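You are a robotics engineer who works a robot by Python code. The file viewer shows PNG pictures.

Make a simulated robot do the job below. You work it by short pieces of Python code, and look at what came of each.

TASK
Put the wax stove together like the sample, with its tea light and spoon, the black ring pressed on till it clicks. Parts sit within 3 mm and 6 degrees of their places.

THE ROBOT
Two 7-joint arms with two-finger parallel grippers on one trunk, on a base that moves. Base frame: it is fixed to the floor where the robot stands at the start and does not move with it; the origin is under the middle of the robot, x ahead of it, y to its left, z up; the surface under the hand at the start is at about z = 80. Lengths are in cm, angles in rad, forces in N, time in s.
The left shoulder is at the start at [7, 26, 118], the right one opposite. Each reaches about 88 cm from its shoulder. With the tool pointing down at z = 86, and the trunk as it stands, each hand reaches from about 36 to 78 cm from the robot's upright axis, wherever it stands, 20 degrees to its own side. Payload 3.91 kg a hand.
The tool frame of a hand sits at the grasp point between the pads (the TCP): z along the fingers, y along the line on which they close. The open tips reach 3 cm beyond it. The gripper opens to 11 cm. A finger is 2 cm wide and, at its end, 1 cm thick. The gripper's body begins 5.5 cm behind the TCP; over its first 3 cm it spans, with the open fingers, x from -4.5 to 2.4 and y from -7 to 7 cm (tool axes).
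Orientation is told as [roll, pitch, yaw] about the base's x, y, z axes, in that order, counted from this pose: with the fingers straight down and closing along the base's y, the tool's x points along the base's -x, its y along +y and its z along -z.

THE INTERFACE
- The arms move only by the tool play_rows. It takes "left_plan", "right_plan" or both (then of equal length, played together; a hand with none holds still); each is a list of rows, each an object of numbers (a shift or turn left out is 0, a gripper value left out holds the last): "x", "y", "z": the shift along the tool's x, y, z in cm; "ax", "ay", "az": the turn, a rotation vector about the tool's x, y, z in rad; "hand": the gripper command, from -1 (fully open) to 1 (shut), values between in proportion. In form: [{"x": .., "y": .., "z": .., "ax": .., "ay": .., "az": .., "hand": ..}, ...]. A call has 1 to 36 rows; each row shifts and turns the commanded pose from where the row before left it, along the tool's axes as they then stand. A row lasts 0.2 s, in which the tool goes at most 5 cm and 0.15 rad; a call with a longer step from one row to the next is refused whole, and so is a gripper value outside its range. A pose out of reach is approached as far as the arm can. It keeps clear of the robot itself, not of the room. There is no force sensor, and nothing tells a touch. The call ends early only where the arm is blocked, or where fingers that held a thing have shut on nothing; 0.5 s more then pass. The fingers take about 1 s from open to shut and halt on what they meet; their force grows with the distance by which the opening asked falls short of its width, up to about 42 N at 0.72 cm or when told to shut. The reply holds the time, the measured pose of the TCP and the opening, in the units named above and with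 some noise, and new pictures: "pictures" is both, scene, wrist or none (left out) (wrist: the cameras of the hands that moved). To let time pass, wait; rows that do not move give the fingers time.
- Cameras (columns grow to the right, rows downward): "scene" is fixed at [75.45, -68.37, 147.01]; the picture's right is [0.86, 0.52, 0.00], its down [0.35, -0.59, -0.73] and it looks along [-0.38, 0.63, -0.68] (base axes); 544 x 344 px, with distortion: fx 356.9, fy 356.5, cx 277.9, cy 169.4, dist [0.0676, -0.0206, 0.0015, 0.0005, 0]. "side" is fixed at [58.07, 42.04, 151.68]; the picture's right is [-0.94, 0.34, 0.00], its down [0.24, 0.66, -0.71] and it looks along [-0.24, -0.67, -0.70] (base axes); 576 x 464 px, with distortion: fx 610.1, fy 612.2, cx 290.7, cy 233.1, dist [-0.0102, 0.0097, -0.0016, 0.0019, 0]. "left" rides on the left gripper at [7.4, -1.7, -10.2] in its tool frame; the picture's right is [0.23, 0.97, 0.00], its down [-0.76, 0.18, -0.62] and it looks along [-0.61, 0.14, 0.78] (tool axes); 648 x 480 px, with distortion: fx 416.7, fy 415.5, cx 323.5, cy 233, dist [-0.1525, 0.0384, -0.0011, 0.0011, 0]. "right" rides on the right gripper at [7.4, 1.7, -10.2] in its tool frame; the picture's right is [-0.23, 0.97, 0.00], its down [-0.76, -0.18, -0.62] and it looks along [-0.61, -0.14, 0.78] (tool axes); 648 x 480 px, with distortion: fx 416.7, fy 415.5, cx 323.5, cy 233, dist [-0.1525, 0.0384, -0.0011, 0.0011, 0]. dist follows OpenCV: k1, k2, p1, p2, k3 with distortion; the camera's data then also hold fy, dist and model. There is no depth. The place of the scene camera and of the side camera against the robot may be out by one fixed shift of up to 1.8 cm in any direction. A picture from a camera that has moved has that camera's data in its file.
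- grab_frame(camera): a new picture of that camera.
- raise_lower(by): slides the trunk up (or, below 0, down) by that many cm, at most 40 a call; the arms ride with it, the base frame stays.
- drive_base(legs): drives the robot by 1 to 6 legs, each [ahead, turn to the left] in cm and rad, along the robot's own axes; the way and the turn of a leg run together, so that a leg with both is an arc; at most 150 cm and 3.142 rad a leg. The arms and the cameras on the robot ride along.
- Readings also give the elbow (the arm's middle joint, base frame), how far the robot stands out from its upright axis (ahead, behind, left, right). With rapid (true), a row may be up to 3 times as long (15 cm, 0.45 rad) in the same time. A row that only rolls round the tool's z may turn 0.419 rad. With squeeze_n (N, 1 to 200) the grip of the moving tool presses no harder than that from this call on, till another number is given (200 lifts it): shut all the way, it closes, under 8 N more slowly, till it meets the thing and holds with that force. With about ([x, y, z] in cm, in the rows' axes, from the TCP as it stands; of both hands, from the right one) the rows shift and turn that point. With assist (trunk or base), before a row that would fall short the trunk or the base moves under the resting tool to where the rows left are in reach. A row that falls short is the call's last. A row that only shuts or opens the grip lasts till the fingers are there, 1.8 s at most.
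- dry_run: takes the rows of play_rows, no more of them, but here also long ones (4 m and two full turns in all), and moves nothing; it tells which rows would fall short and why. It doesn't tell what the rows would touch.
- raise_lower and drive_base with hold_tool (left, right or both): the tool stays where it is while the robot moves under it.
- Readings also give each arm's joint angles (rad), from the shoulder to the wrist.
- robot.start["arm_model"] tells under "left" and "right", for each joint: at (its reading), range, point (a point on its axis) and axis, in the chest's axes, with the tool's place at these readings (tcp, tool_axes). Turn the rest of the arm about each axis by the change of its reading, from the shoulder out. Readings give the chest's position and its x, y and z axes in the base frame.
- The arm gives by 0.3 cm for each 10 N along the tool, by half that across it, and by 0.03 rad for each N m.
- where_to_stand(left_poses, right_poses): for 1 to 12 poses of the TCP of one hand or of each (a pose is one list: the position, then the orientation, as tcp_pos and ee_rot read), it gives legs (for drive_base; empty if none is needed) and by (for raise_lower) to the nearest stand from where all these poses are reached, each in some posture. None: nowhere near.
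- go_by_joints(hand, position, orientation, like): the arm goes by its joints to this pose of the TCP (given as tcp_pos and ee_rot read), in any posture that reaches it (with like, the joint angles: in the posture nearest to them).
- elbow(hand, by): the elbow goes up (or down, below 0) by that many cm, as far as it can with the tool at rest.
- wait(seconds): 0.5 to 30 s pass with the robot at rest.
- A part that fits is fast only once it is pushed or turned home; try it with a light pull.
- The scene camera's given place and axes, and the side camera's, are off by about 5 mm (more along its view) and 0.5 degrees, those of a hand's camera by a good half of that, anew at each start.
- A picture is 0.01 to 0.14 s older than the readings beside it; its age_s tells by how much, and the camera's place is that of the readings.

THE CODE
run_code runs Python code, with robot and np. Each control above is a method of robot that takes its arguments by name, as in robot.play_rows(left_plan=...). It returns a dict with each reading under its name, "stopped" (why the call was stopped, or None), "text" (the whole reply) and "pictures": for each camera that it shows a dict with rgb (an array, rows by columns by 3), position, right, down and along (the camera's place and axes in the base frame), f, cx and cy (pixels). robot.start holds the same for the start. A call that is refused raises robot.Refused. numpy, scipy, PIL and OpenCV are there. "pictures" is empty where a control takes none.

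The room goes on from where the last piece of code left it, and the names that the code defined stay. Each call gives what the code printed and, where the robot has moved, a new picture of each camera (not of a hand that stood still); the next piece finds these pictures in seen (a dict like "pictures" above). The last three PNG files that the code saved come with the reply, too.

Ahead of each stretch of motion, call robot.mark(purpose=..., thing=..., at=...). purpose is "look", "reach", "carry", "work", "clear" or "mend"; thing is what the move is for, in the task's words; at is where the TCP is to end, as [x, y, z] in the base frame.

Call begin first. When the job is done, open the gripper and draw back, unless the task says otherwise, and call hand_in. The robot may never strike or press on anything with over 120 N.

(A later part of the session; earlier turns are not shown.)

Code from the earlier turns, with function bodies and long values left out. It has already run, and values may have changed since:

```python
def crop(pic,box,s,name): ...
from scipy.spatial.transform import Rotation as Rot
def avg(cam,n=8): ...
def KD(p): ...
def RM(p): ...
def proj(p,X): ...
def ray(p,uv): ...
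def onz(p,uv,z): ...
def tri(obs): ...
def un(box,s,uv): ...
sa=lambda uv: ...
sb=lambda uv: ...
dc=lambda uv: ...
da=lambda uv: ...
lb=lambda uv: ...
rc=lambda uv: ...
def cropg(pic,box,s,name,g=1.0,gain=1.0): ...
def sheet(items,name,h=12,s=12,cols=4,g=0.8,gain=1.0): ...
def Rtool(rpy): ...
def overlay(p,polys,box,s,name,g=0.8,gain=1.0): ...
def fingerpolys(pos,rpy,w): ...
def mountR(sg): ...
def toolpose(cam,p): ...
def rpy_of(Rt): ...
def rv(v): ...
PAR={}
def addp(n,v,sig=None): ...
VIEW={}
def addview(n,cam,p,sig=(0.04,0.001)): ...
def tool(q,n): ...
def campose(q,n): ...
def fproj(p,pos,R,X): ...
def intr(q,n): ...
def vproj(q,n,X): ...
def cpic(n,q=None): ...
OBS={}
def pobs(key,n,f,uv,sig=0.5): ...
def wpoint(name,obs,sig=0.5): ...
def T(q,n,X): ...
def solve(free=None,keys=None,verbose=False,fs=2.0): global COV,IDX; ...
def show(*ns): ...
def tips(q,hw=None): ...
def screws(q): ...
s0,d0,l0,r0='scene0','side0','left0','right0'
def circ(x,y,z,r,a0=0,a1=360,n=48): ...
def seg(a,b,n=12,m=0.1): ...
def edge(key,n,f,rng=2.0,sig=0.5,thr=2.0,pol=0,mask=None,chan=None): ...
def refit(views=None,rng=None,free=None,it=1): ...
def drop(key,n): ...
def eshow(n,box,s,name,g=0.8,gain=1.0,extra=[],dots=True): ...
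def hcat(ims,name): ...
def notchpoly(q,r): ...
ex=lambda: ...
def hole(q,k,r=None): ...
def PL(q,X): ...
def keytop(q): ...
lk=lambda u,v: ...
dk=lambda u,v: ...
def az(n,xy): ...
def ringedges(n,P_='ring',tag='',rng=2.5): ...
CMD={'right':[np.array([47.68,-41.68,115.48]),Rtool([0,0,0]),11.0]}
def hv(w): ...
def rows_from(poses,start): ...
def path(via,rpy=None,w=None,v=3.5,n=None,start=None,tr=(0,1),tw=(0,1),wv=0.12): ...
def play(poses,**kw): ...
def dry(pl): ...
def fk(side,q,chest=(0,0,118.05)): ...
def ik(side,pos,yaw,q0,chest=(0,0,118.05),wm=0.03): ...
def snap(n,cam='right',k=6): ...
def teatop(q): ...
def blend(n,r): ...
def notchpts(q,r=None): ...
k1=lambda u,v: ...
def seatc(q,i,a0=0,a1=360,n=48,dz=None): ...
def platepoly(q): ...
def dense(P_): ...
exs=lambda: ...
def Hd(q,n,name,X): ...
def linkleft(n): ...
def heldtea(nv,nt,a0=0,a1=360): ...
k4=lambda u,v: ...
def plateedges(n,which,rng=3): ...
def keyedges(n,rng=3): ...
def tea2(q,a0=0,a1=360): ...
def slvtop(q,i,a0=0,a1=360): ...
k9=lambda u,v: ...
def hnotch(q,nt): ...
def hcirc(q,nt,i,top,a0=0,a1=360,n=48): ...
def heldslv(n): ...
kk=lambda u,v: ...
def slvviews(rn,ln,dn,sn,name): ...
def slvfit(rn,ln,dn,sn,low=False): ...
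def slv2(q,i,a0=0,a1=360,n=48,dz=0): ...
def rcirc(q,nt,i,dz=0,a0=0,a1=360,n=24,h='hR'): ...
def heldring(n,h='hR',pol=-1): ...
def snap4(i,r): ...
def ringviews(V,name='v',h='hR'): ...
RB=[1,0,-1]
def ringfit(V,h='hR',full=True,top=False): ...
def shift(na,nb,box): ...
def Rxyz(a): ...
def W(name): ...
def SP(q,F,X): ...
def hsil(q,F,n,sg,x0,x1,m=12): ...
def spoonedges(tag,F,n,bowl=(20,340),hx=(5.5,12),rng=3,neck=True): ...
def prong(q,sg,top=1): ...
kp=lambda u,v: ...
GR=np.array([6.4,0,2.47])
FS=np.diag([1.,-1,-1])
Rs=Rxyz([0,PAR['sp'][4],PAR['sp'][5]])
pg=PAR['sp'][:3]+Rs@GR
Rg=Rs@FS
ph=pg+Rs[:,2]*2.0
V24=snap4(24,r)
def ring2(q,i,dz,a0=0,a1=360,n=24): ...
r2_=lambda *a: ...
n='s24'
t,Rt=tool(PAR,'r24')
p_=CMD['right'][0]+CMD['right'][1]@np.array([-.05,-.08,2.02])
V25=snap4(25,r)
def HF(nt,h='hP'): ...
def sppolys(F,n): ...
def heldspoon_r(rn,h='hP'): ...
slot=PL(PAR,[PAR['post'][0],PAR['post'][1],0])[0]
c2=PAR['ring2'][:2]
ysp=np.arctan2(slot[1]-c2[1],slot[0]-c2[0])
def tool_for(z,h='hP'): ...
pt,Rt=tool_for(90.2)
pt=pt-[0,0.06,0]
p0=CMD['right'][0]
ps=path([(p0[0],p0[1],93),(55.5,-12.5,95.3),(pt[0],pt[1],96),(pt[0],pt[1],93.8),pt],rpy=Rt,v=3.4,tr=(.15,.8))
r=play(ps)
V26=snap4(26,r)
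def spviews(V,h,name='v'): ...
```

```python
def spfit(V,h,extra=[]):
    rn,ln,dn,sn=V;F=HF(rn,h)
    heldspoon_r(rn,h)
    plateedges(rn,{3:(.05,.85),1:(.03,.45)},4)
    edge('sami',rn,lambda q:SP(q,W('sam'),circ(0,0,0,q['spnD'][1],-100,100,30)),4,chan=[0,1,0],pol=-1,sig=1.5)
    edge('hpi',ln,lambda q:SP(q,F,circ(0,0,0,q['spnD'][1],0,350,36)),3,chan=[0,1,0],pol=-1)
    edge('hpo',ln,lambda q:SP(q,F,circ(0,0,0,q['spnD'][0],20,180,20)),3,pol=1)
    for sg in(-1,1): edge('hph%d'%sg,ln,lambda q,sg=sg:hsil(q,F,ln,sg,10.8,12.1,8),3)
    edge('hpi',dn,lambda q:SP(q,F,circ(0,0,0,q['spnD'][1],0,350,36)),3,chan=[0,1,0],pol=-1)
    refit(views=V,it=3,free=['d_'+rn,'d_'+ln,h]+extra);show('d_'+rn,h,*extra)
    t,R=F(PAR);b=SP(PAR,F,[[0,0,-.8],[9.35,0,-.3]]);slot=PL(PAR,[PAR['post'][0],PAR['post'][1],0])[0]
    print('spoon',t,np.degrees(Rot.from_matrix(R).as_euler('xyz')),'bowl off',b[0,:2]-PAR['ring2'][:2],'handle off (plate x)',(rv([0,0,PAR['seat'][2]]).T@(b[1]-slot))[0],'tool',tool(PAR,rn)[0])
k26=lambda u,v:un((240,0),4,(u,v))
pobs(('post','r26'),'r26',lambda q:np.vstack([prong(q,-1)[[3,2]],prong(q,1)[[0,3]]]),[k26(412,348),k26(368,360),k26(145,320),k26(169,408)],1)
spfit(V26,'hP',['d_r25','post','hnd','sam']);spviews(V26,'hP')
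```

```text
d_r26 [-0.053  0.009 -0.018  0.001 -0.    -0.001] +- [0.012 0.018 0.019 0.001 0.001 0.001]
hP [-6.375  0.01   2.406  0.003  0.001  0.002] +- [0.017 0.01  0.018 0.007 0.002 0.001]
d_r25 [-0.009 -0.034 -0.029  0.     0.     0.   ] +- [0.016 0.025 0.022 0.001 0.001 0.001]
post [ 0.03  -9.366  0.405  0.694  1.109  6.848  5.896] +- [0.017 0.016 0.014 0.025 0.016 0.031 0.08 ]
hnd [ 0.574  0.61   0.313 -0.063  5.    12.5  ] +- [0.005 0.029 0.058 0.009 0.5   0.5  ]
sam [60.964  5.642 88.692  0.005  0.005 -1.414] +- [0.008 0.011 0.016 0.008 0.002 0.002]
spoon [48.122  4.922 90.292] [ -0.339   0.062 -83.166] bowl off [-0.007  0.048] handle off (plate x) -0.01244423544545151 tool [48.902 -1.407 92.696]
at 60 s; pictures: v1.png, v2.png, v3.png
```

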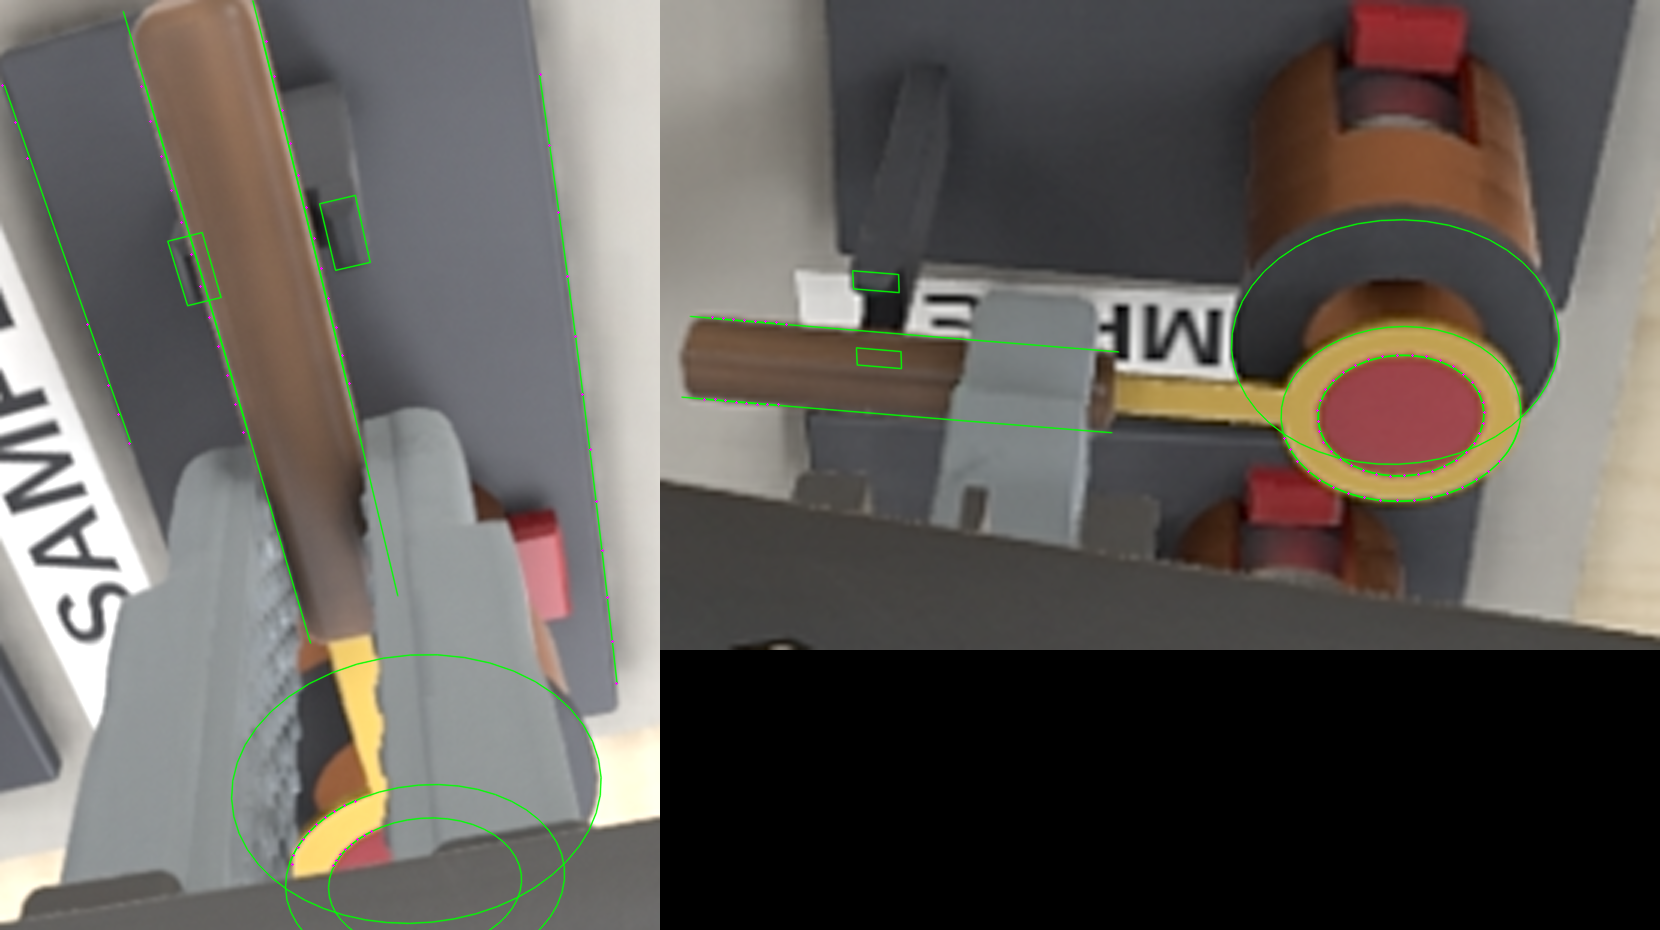

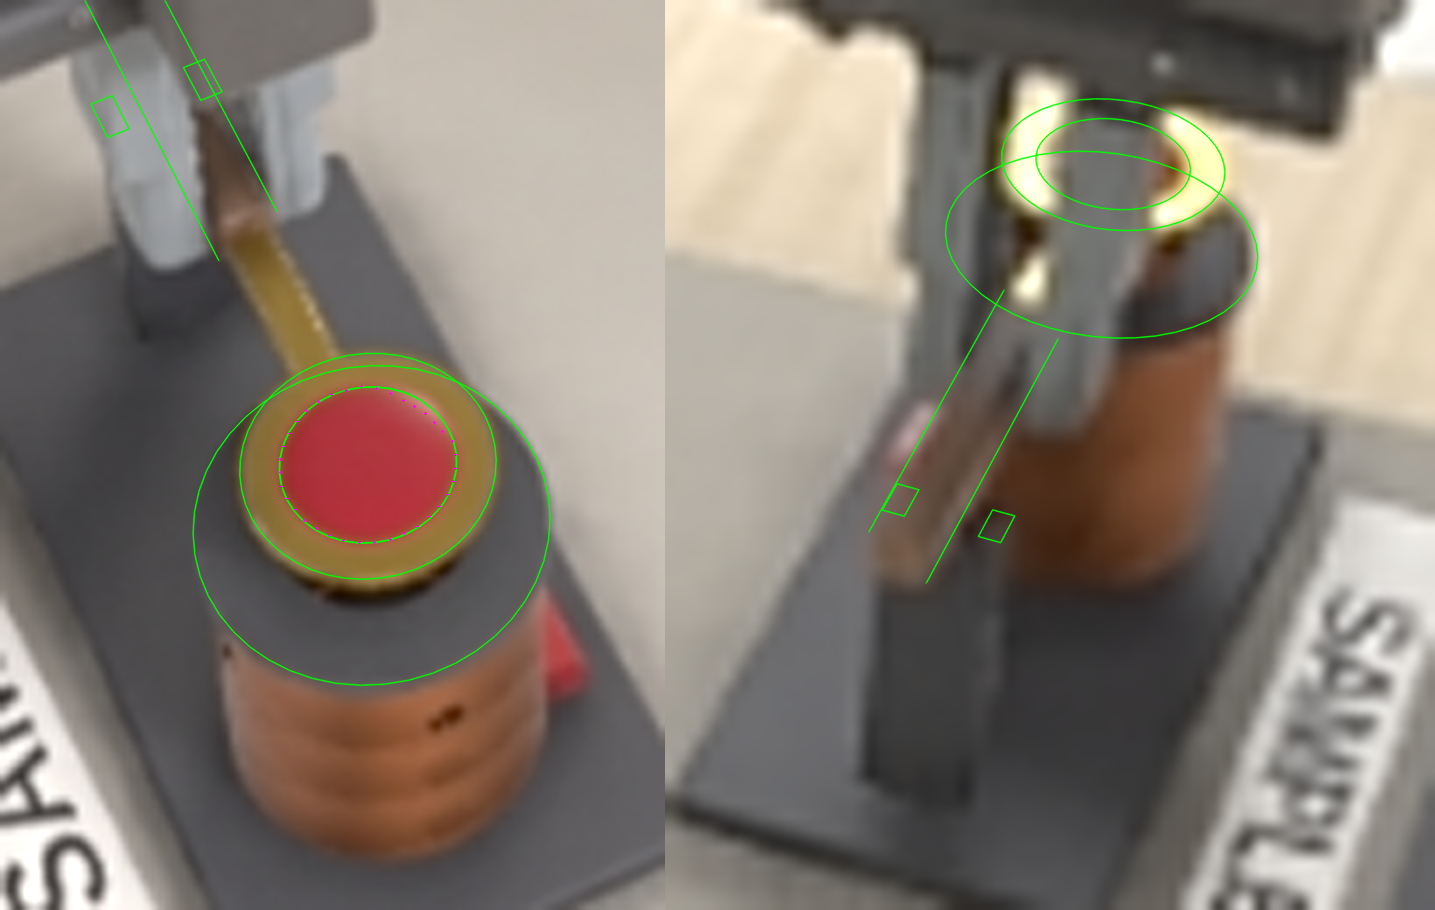

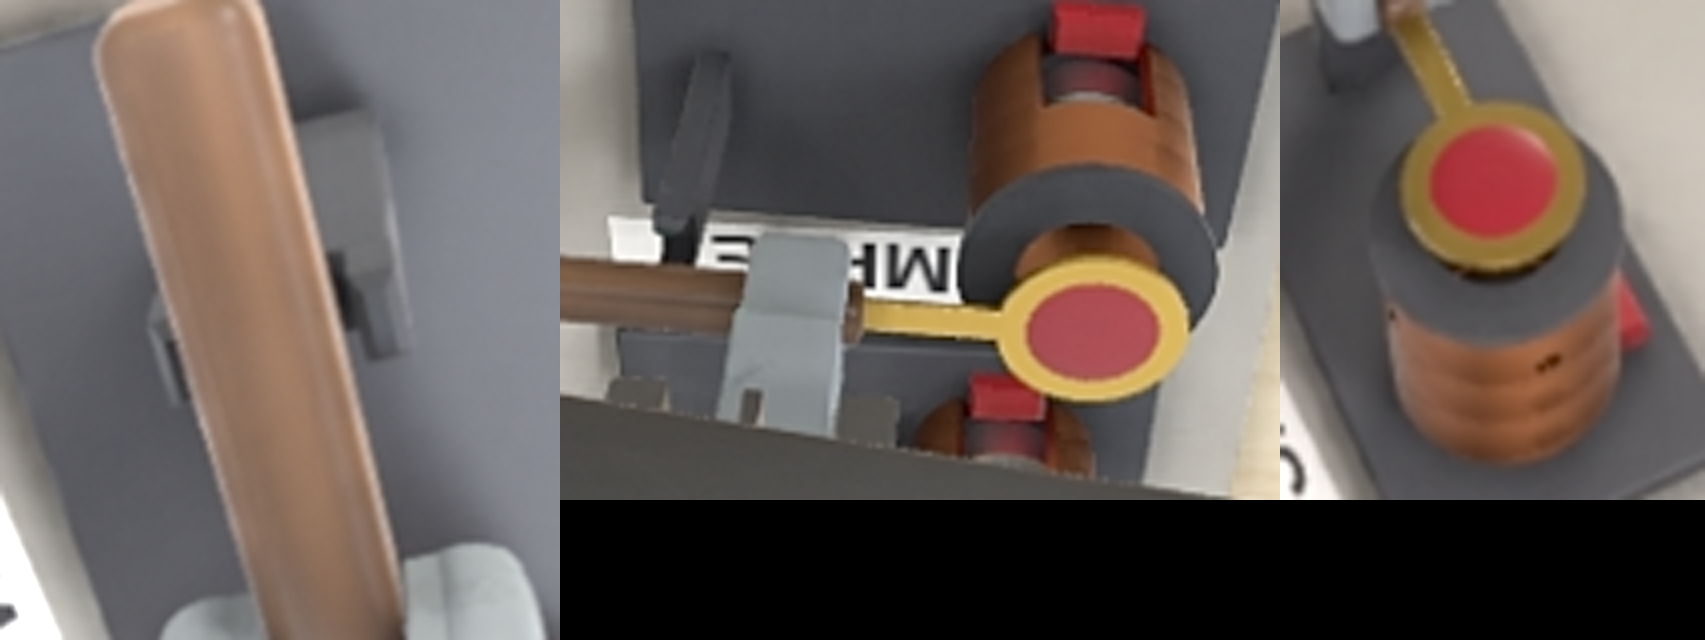

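```python
p0=CMD['right'][0].copy();R_c=CMD['right'][1]
r=play([(p0+d,R_c,None) for d in[(0.005,-.015,-.25),(0.005,-.015,-.52),(0.005,-.015,-.78),(0.005,-.015,-1.0)]])
V27=snap4(27,r);addp('hP27',PAR['hP'].copy(),np.array([.02,.01,.05,.01,.05,.003]));spfit(V27,'hP27');spviews(V27,'hP27')
```

```text
stopped None | t 60.9 cmd [48.921 -1.522 91.622] [0.01  0.002 1.689] | read [48.89, -1.45, 91.74] [0.01, 0.0, 1.689] w 1.12 
  q [1.82, 0.005, -1.948, 1.651, -1.178, 0.23, 1.524] left [31.73, -0.05, 106.68] chest [0.05, -0.04, 118.05]
r27 tool from cam [48.919 -1.368 91.849] [ 0.011 -0.002  1.689]
r27 blend [48.899 -1.432 91.77 ] [ 0.01  -0.001  1.689] fk [48.884 -1.504 91.701] [0.011 0.001 1.689]
l27 tool from cam [ 31.862  -0.196 106.819] [ 0.001 -0.001 -0.001]
l27 pc1 0.999 [0.005 0.07 ]
l27 pc4 0.986 [-0.466 -0.038]
l27 m1 0.786 [-0.569 -0.339]
d_r27 [ 0.067  0.012 -0.022  0.001 -0.001 -0.001] +- [0.012 0.016 0.017 0.001 0.001 0.001]
hP27 [-6.376  0.004  2.409  0.005 -0.     0.001] +- [0.013 0.007 0.017 0.006 0.003 0.001]
spoon [48.197  4.913 89.349] [ -0.295   0.064 -83.233] bowl off [0.069 0.039] handle off (plate x) 0.04996012311088919 tool [48.966 -1.42  91.748]
at 61 s; pictures: scene, right, side, v1.png, v2.png, v3.png
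```

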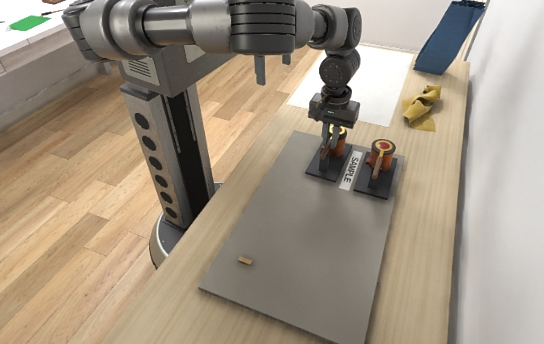

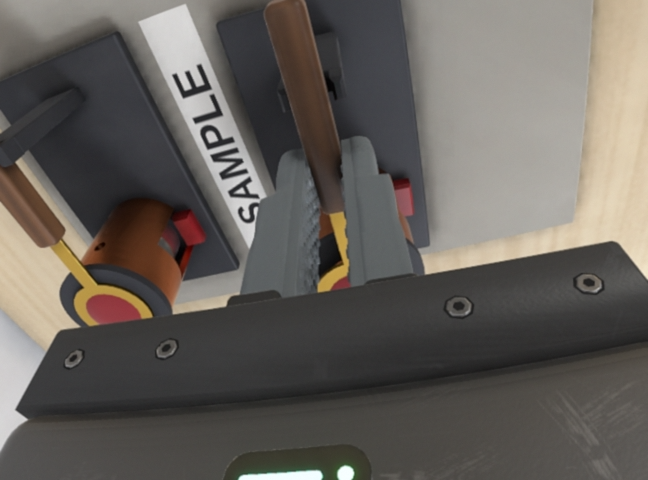

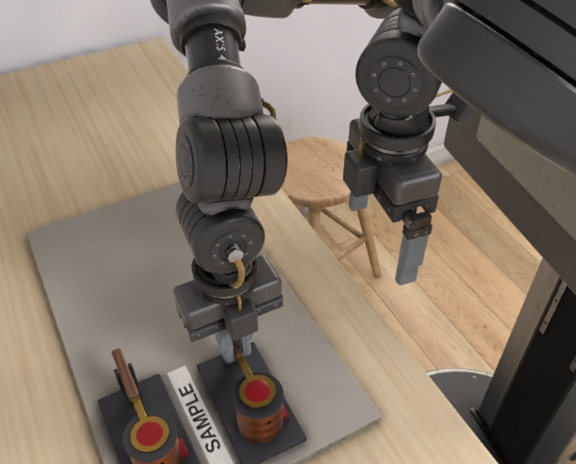

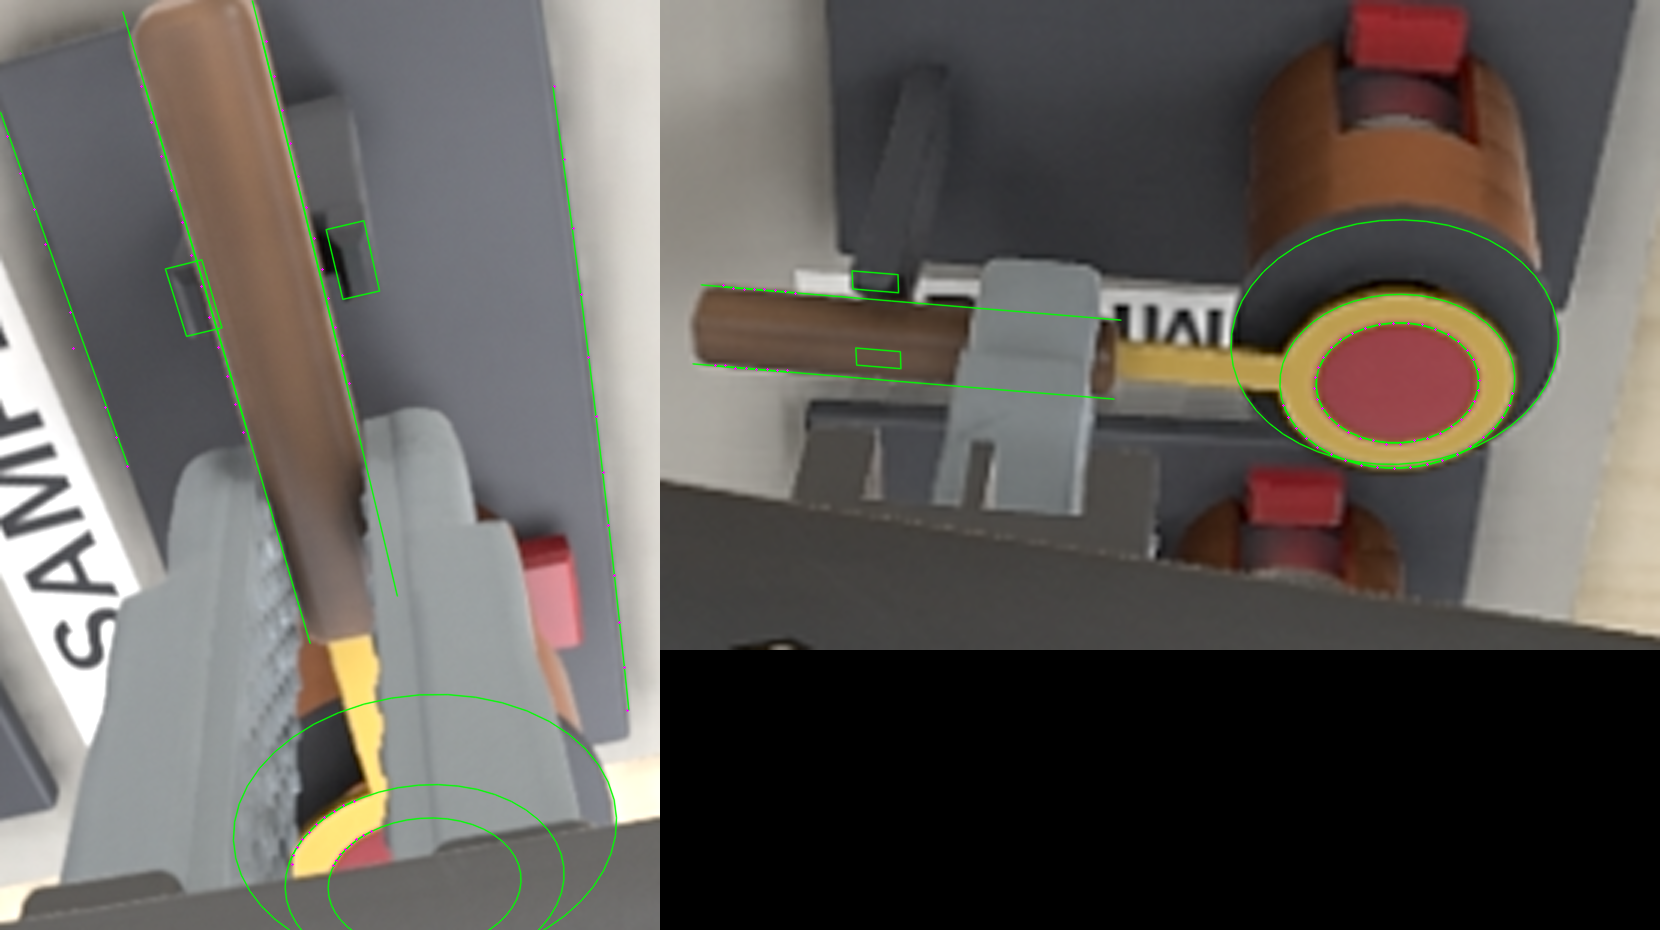

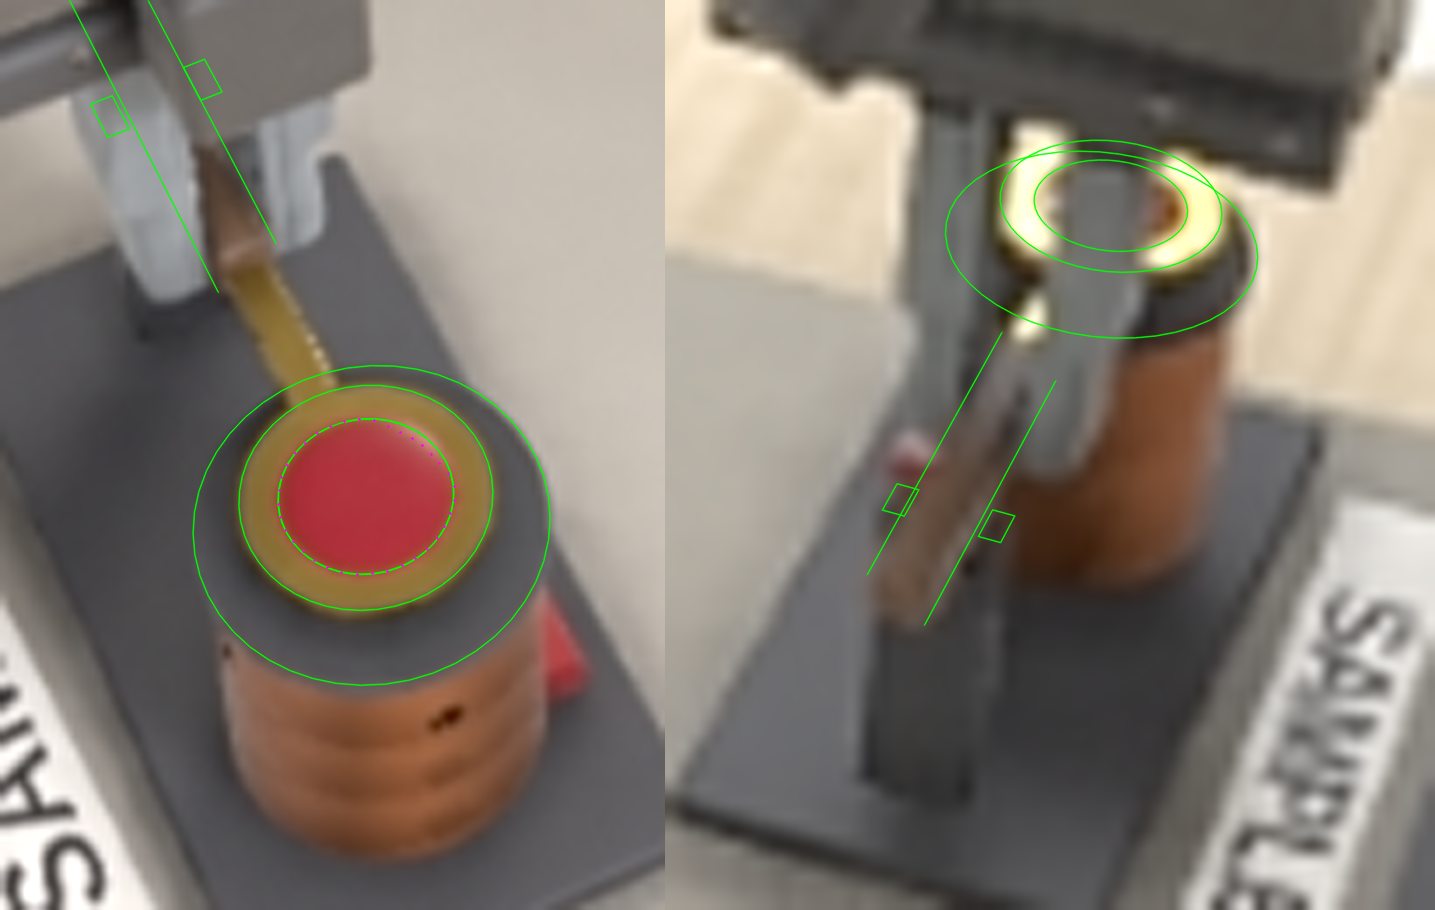

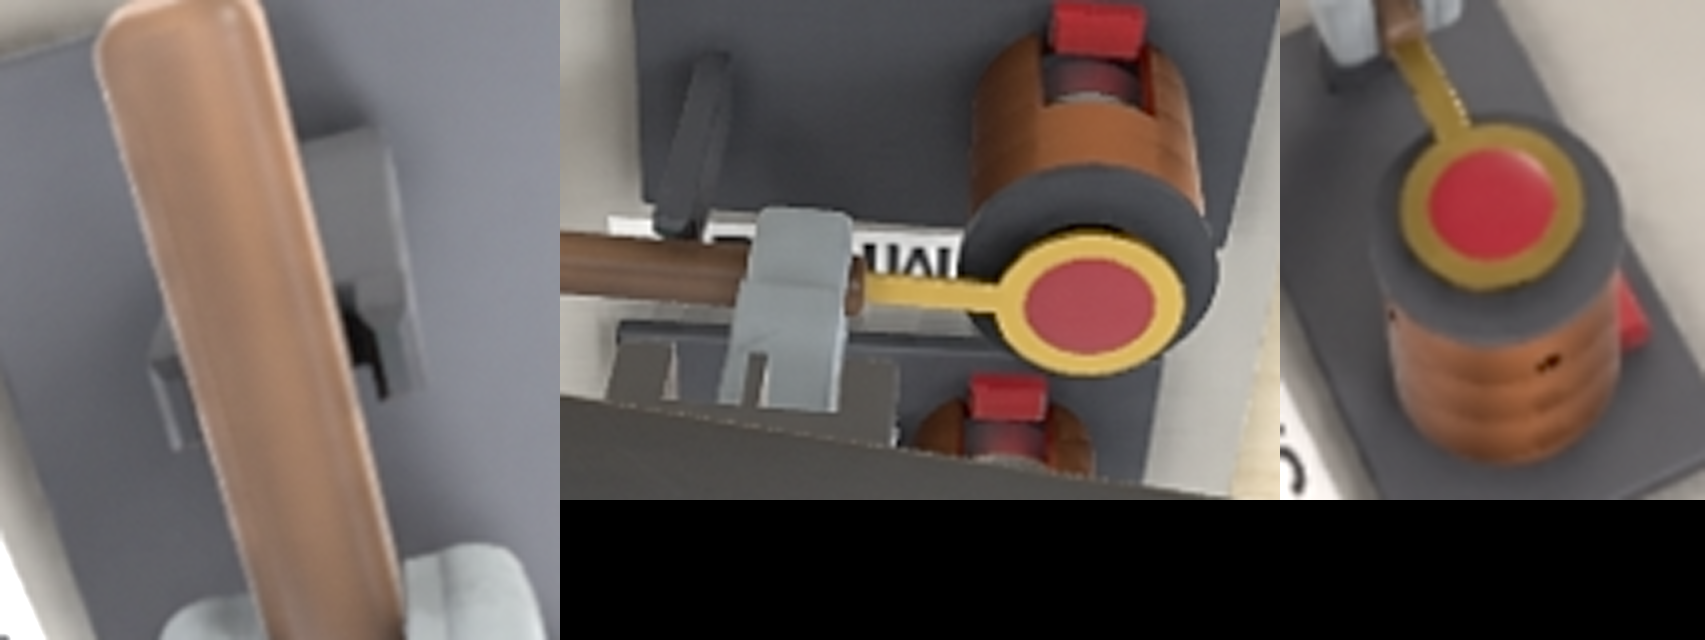

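```python
p0=CMD['right'][0].copy()
r=play([(p0+d,R_c,None) for d in[(-.04,-.02,-.22),(-.045,-.02,-.47),(-.045,-.02,-.66)]])
V28=snap4(28,r);addp('hP28',PAR['hP27'].copy(),np.array([.02,.01,.05,.01,.05,.003]));spfit(V28,'hP28')
rn,ln,dn,sn=V28
hcat([cropg(VIEW[rn]['p'],(240,0,380,160),4,None,.8,1.8),cropg(VIEW[ln]['p'],(195,180,385,305),4,None,.8,1.5),cropg(VIEW[dn]['p'],(215,350,300,450),5,None,.8,1.3)],'a.png')
```

```text
stopped None | t 61.7 cmd [48.876 -1.542 90.962] [0.01  0.002 1.689] | read [48.79, -1.55, 91.02] [0.008, 0.0, 1.689] w 1.12 
  q [1.808, 0.005, -1.953, 1.649, -1.175, 0.216, 1.522] left [31.73, -0.05, 106.68] chest [0.05, -0.04, 118.05]
r28 tool from cam [48.867 -1.342 91.15 ] [ 0.009 -0.001  1.689]
r28 blend [48.843 -1.483 91.079] [0.008 0.    1.689] fk [48.917 -1.58  91.089] [0.008 0.001 1.689]
l28 tool from cam [ 31.862  -0.197 106.819] [ 0.001 -0.001 -0.001]
l28 pc1 0.999 [-0.016  0.054]
l28 pc4 0.987 [-0.465 -0.066]
l28 m1 0.782 [-0.674 -0.427]
d_r28 [ 0.058  0.012  0.035  0.001 -0.001 -0.001] +- [0.011 0.016 0.017 0.001 0.001 0.001]
hP28 [-6.372 -0.001  2.397  0.002  0.001  0.001] +- [0.013 0.007 0.017 0.006 0.003 0.001]
spoon [48.141  4.858 88.723] [ -0.306   0.097 -83.255] bowl off [ 0.013 -0.015] handle off (plate x) -0.015281991104639294 tool [48.9   -1.471 91.114]
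at 62 s; pictures: scene, right, side, a.png
```

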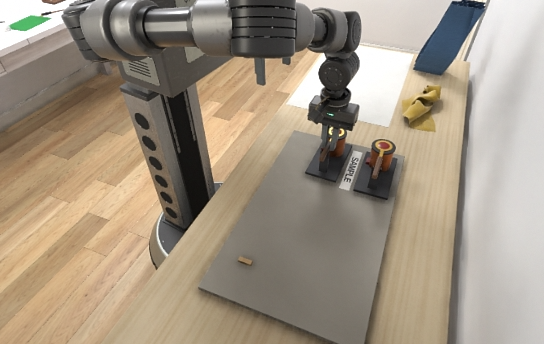

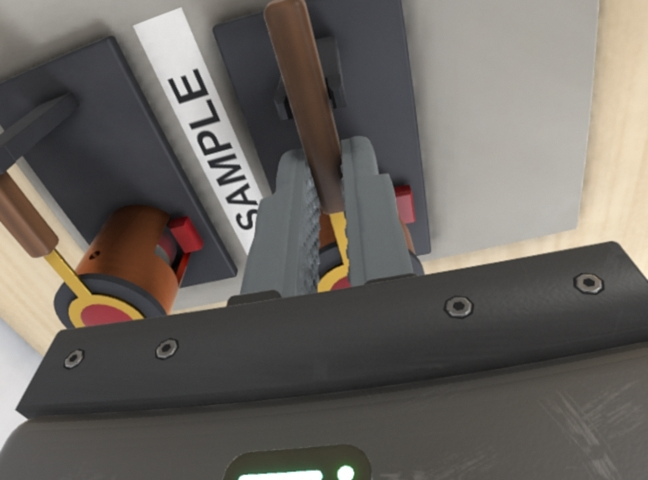

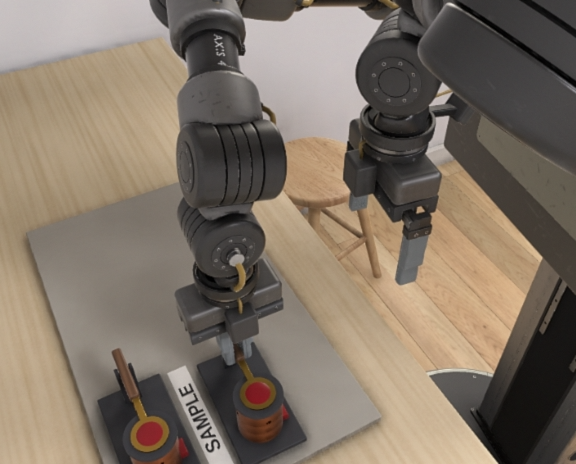

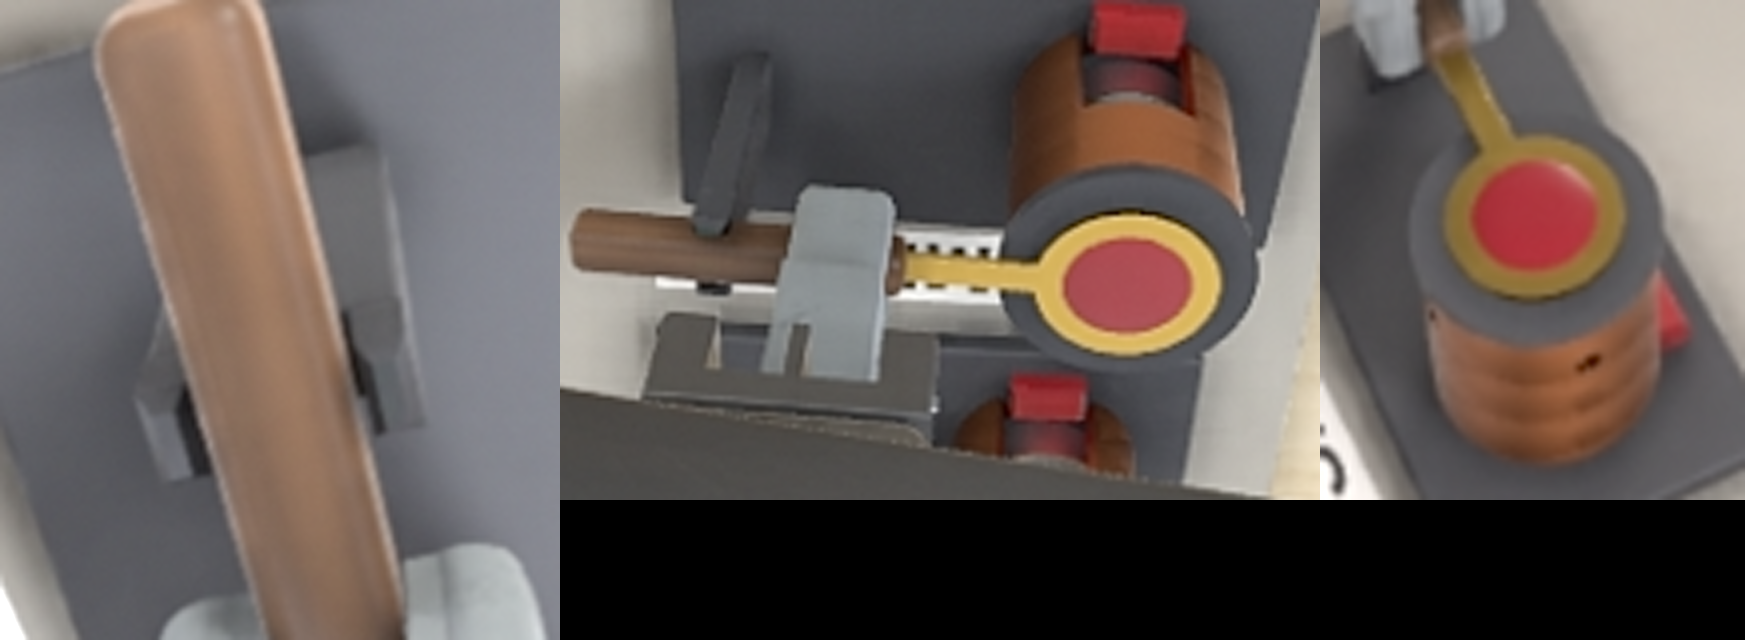

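```python
p0=CMD['right'][0].copy()
robot.mark(purpose="clear",thing="spoon",at=[51,-10,106])
ps=[(p0,R_c,3.4)]
ps+=path([(p0[0],p0[1],96),(p0[0],p0[1],102),(51,-10,106)],w=11,start=(p0,R_c,3.4),tw=(.35,1),v=3.5)
print(robot.dry_run(right_plan=rows_from(ps,CMD['right']))['text'])
r=play(ps[:1])
if r['right_grip_width']>2.8: r=play(ps[1:])
V29=snap4(29,r);rn,ln,dn,sn=V29
addp('sp2',[48.14,4.86,88.7,0,0,ysp],np.array([2,2,2,.1,.1,.3]))
spoonedges('sp2',W('sp2'),rn,hx=(5.5,8.5));spoonedges('sp2',W('sp2'),ln,bowl=(20,180),hx=(5.5,8.5));spoonedges('sp2',W('sp2'),dn,bowl=(260,340));spoonedges('sp2',W('sp2'),sn,rng=2,hx=None)
spoonedges('sp2e',W('sp2'),rn,bowl=None,hx=(10.3,12));spoonedges('sp2e',W('sp2'),ln,bowl=None,hx=(10.5,12))
plateedges(rn,{3:(.05,.85),1:(.03,.45)},4)
edge('sami',rn,lambda q:SP(q,W('sam'),circ(0,0,0,q['spnD'][1],0,350,30)),4,chan=[0,1,0],pol=-1,sig=1)
refit(views=V29,it=3,free=['sp2','d_'+rn,'d_'+ln]);show('sp2','sam','ring2','seat','tea2');print(np.degrees(PAR['sp2'][3:]),np.degrees(PAR['seat'][2])-90)
print('body since release',shift('d24','d29',(240,418,280,448)),'wood',shift(d0,'d29',(180,198,206,214)),'sample',shift(d0,'d29',(100,345,190,460)))
cropg(VIEW[rn]['p'],(100,0,440,260),4,'a.png',.8,1.4)
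cropg(VIEW[sn]['p'],(295,115,410,205),9,'b.png',.8,1.1)
cropg(VIEW[dn]['p'],(90,305,315,464),5,'c.png',.8,1.3);
```

```text
every row is in reach
stopped None | t 62.5 cmd [48.876 -1.542 90.962] [0.01  0.002 1.689] | read [48.82, -1.55, 90.97] [0.008, 0.0, 1.689] w 3.45 
  q [1.808, 0.003, -1.953, 1.648, -1.173, 0.216, 1.522] left [31.72, -0.05, 106.68] chest [0.04, -0.04, 118.05]
stopped None | t 64.7 cmd [ 51. -10. 106.] [0.01  0.002 1.689] | read [50.91, -10.0, 105.93] [0.008, -0.002, 1.689] w 10.99 
  q [2.129, 0.211, -1.946, 1.73, -1.239, 0.51, 1.379] left [31.72, -0.08, 106.69] chest [0.04, -0.08, 118.01]
r29 tool from cam [ 51.036 -10.006 106.061] [ 0.01  -0.002  1.69 ]
r29 blend [ 50.953  -9.996 105.995] [ 0.009 -0.002  1.69 ] fk [ 50.904  -9.971 106.026] [ 0.011 -0.001  1.691]
l29 tool from cam [ 31.862  -0.233 106.82 ] [ 0.001 -0.001 -0.001]
l29 pc1 0.97 [0.506 0.203]
l29 pc4 0.996 [-0.098  0.141]
l29 m1 0.964 [-0.168 -0.121]
sp2 [48.182  4.874 88.644 -0.019  0.003 -1.453] +- [0.008 0.01  0.012 0.007 0.002 0.001]
sam [60.964  5.642 88.692  0.005  0.005 -1.414] +- 
ring2 [48.124  4.874 88.456 -0.008  0.011] +- 
seat [48.094  4.914  0.12 ] +- 
tea2 [48.055  4.954 83.769  0.001 -0.003] +- 
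[ -1.108   0.176 -83.264] -83.1074903860729
body since release (0.999, array([-0.019,  0.016], dtype=float32)) wood (0.958, array([-0.187,  0.13 ], dtype=float32)) sample (0.999, array([ 0.013, -0.006], dtype=float32))
at 65 s; pictures: scene, right, side, a.png, b.png, c.png
```

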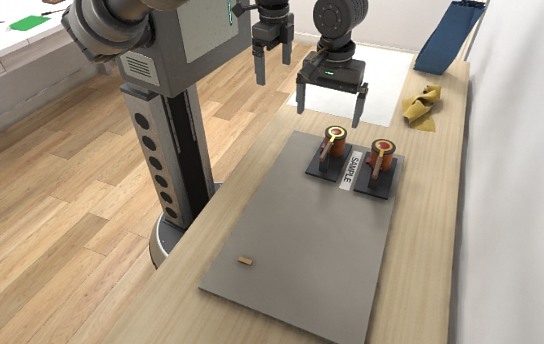

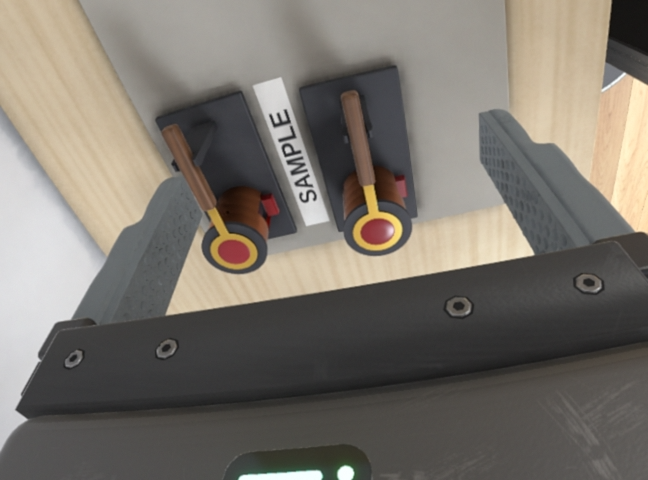

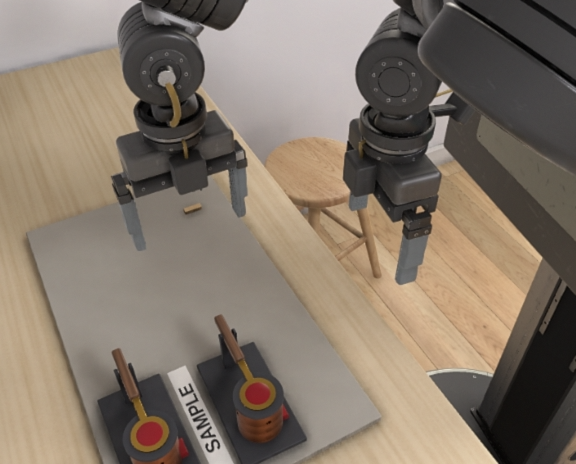

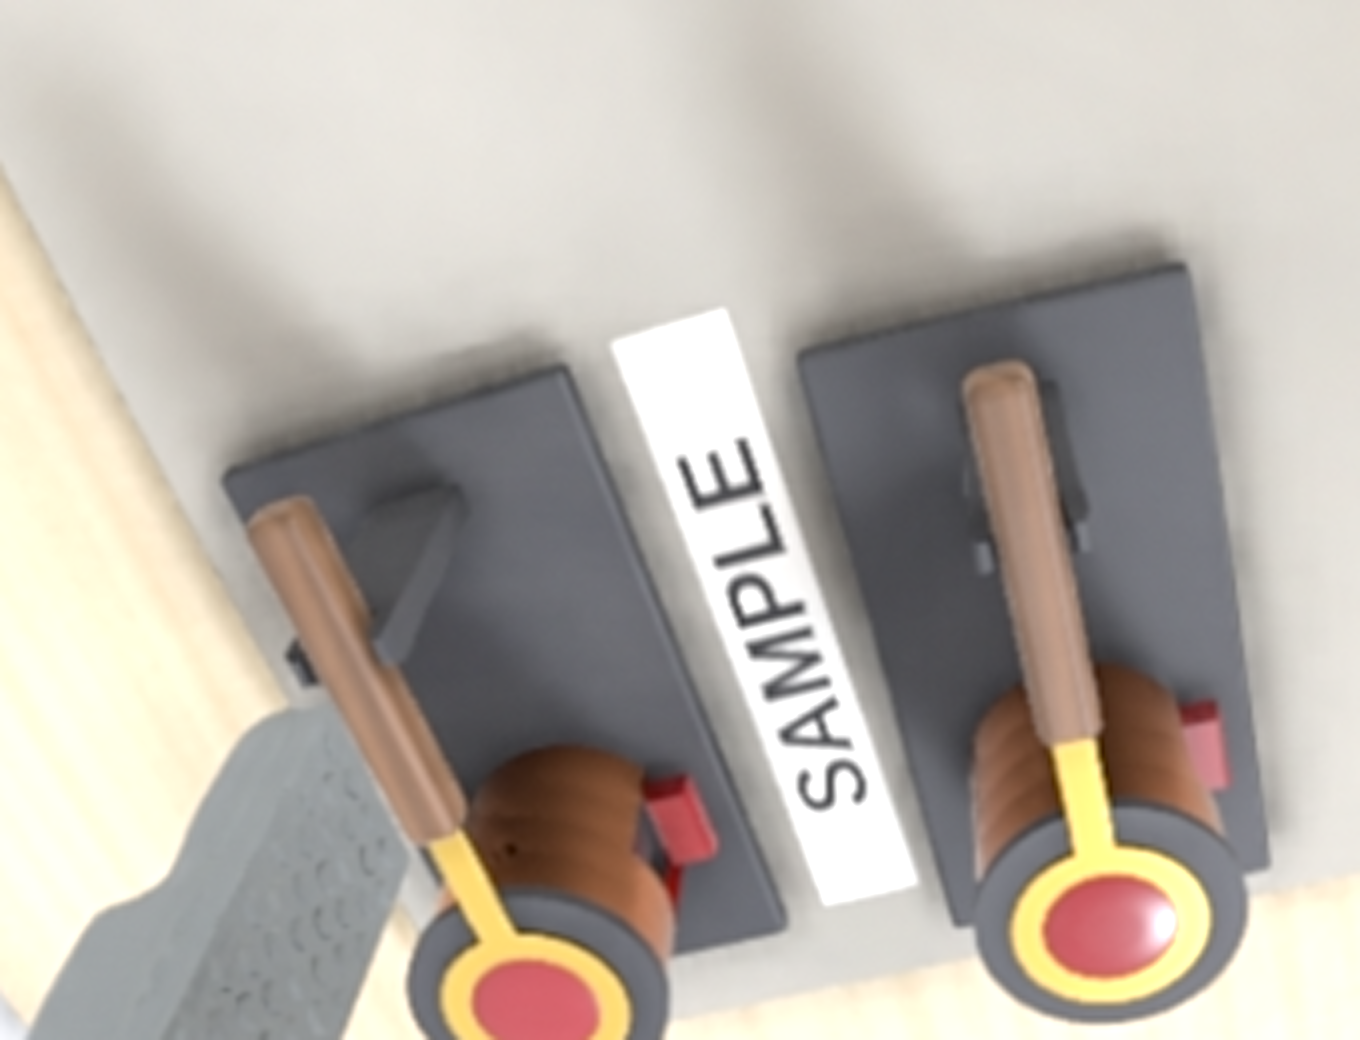

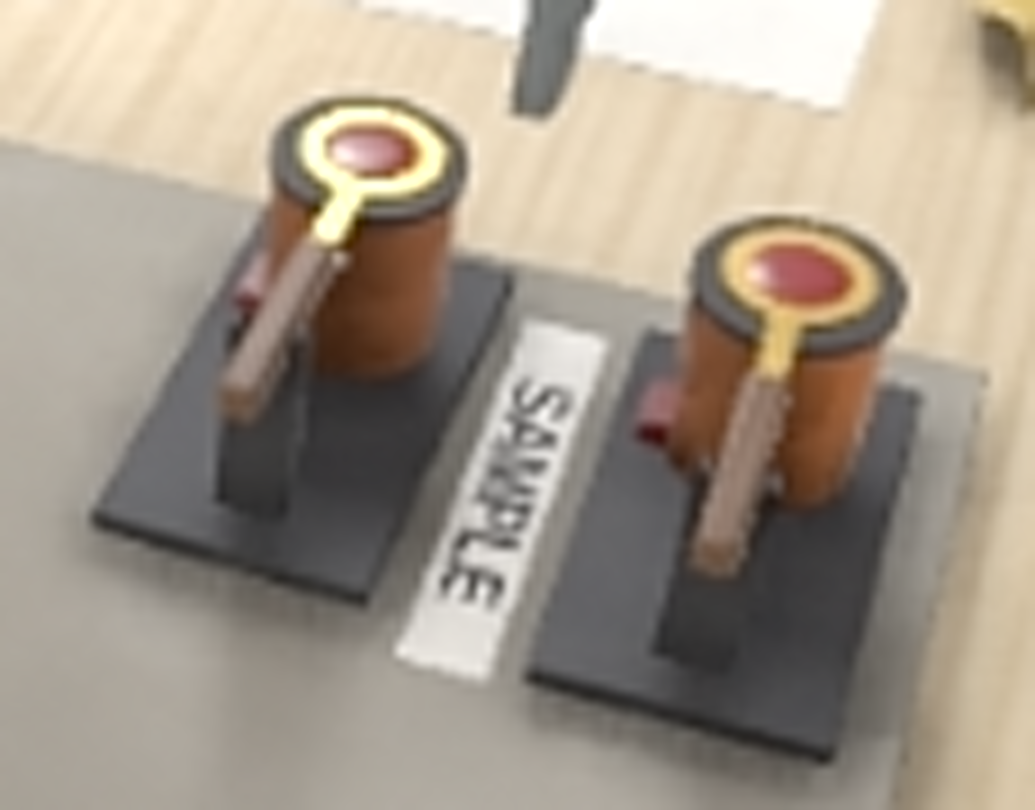

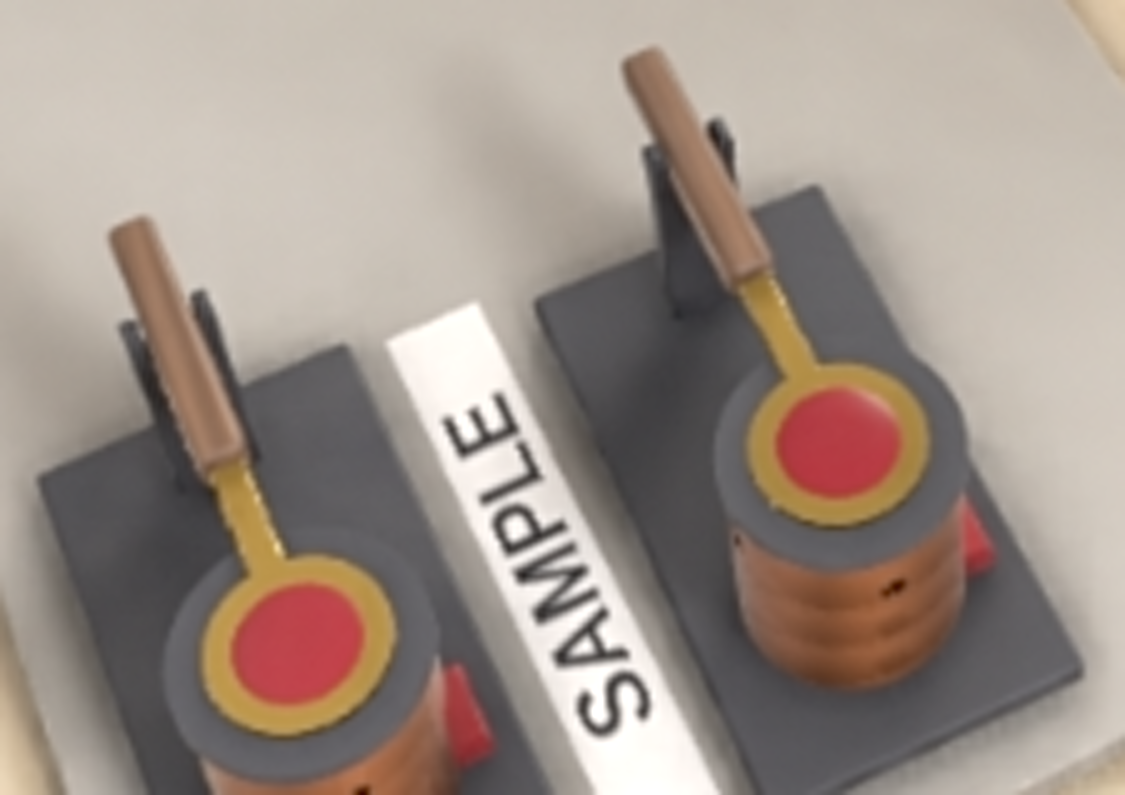

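Request:
hand_in()

```text
Handed in.
```

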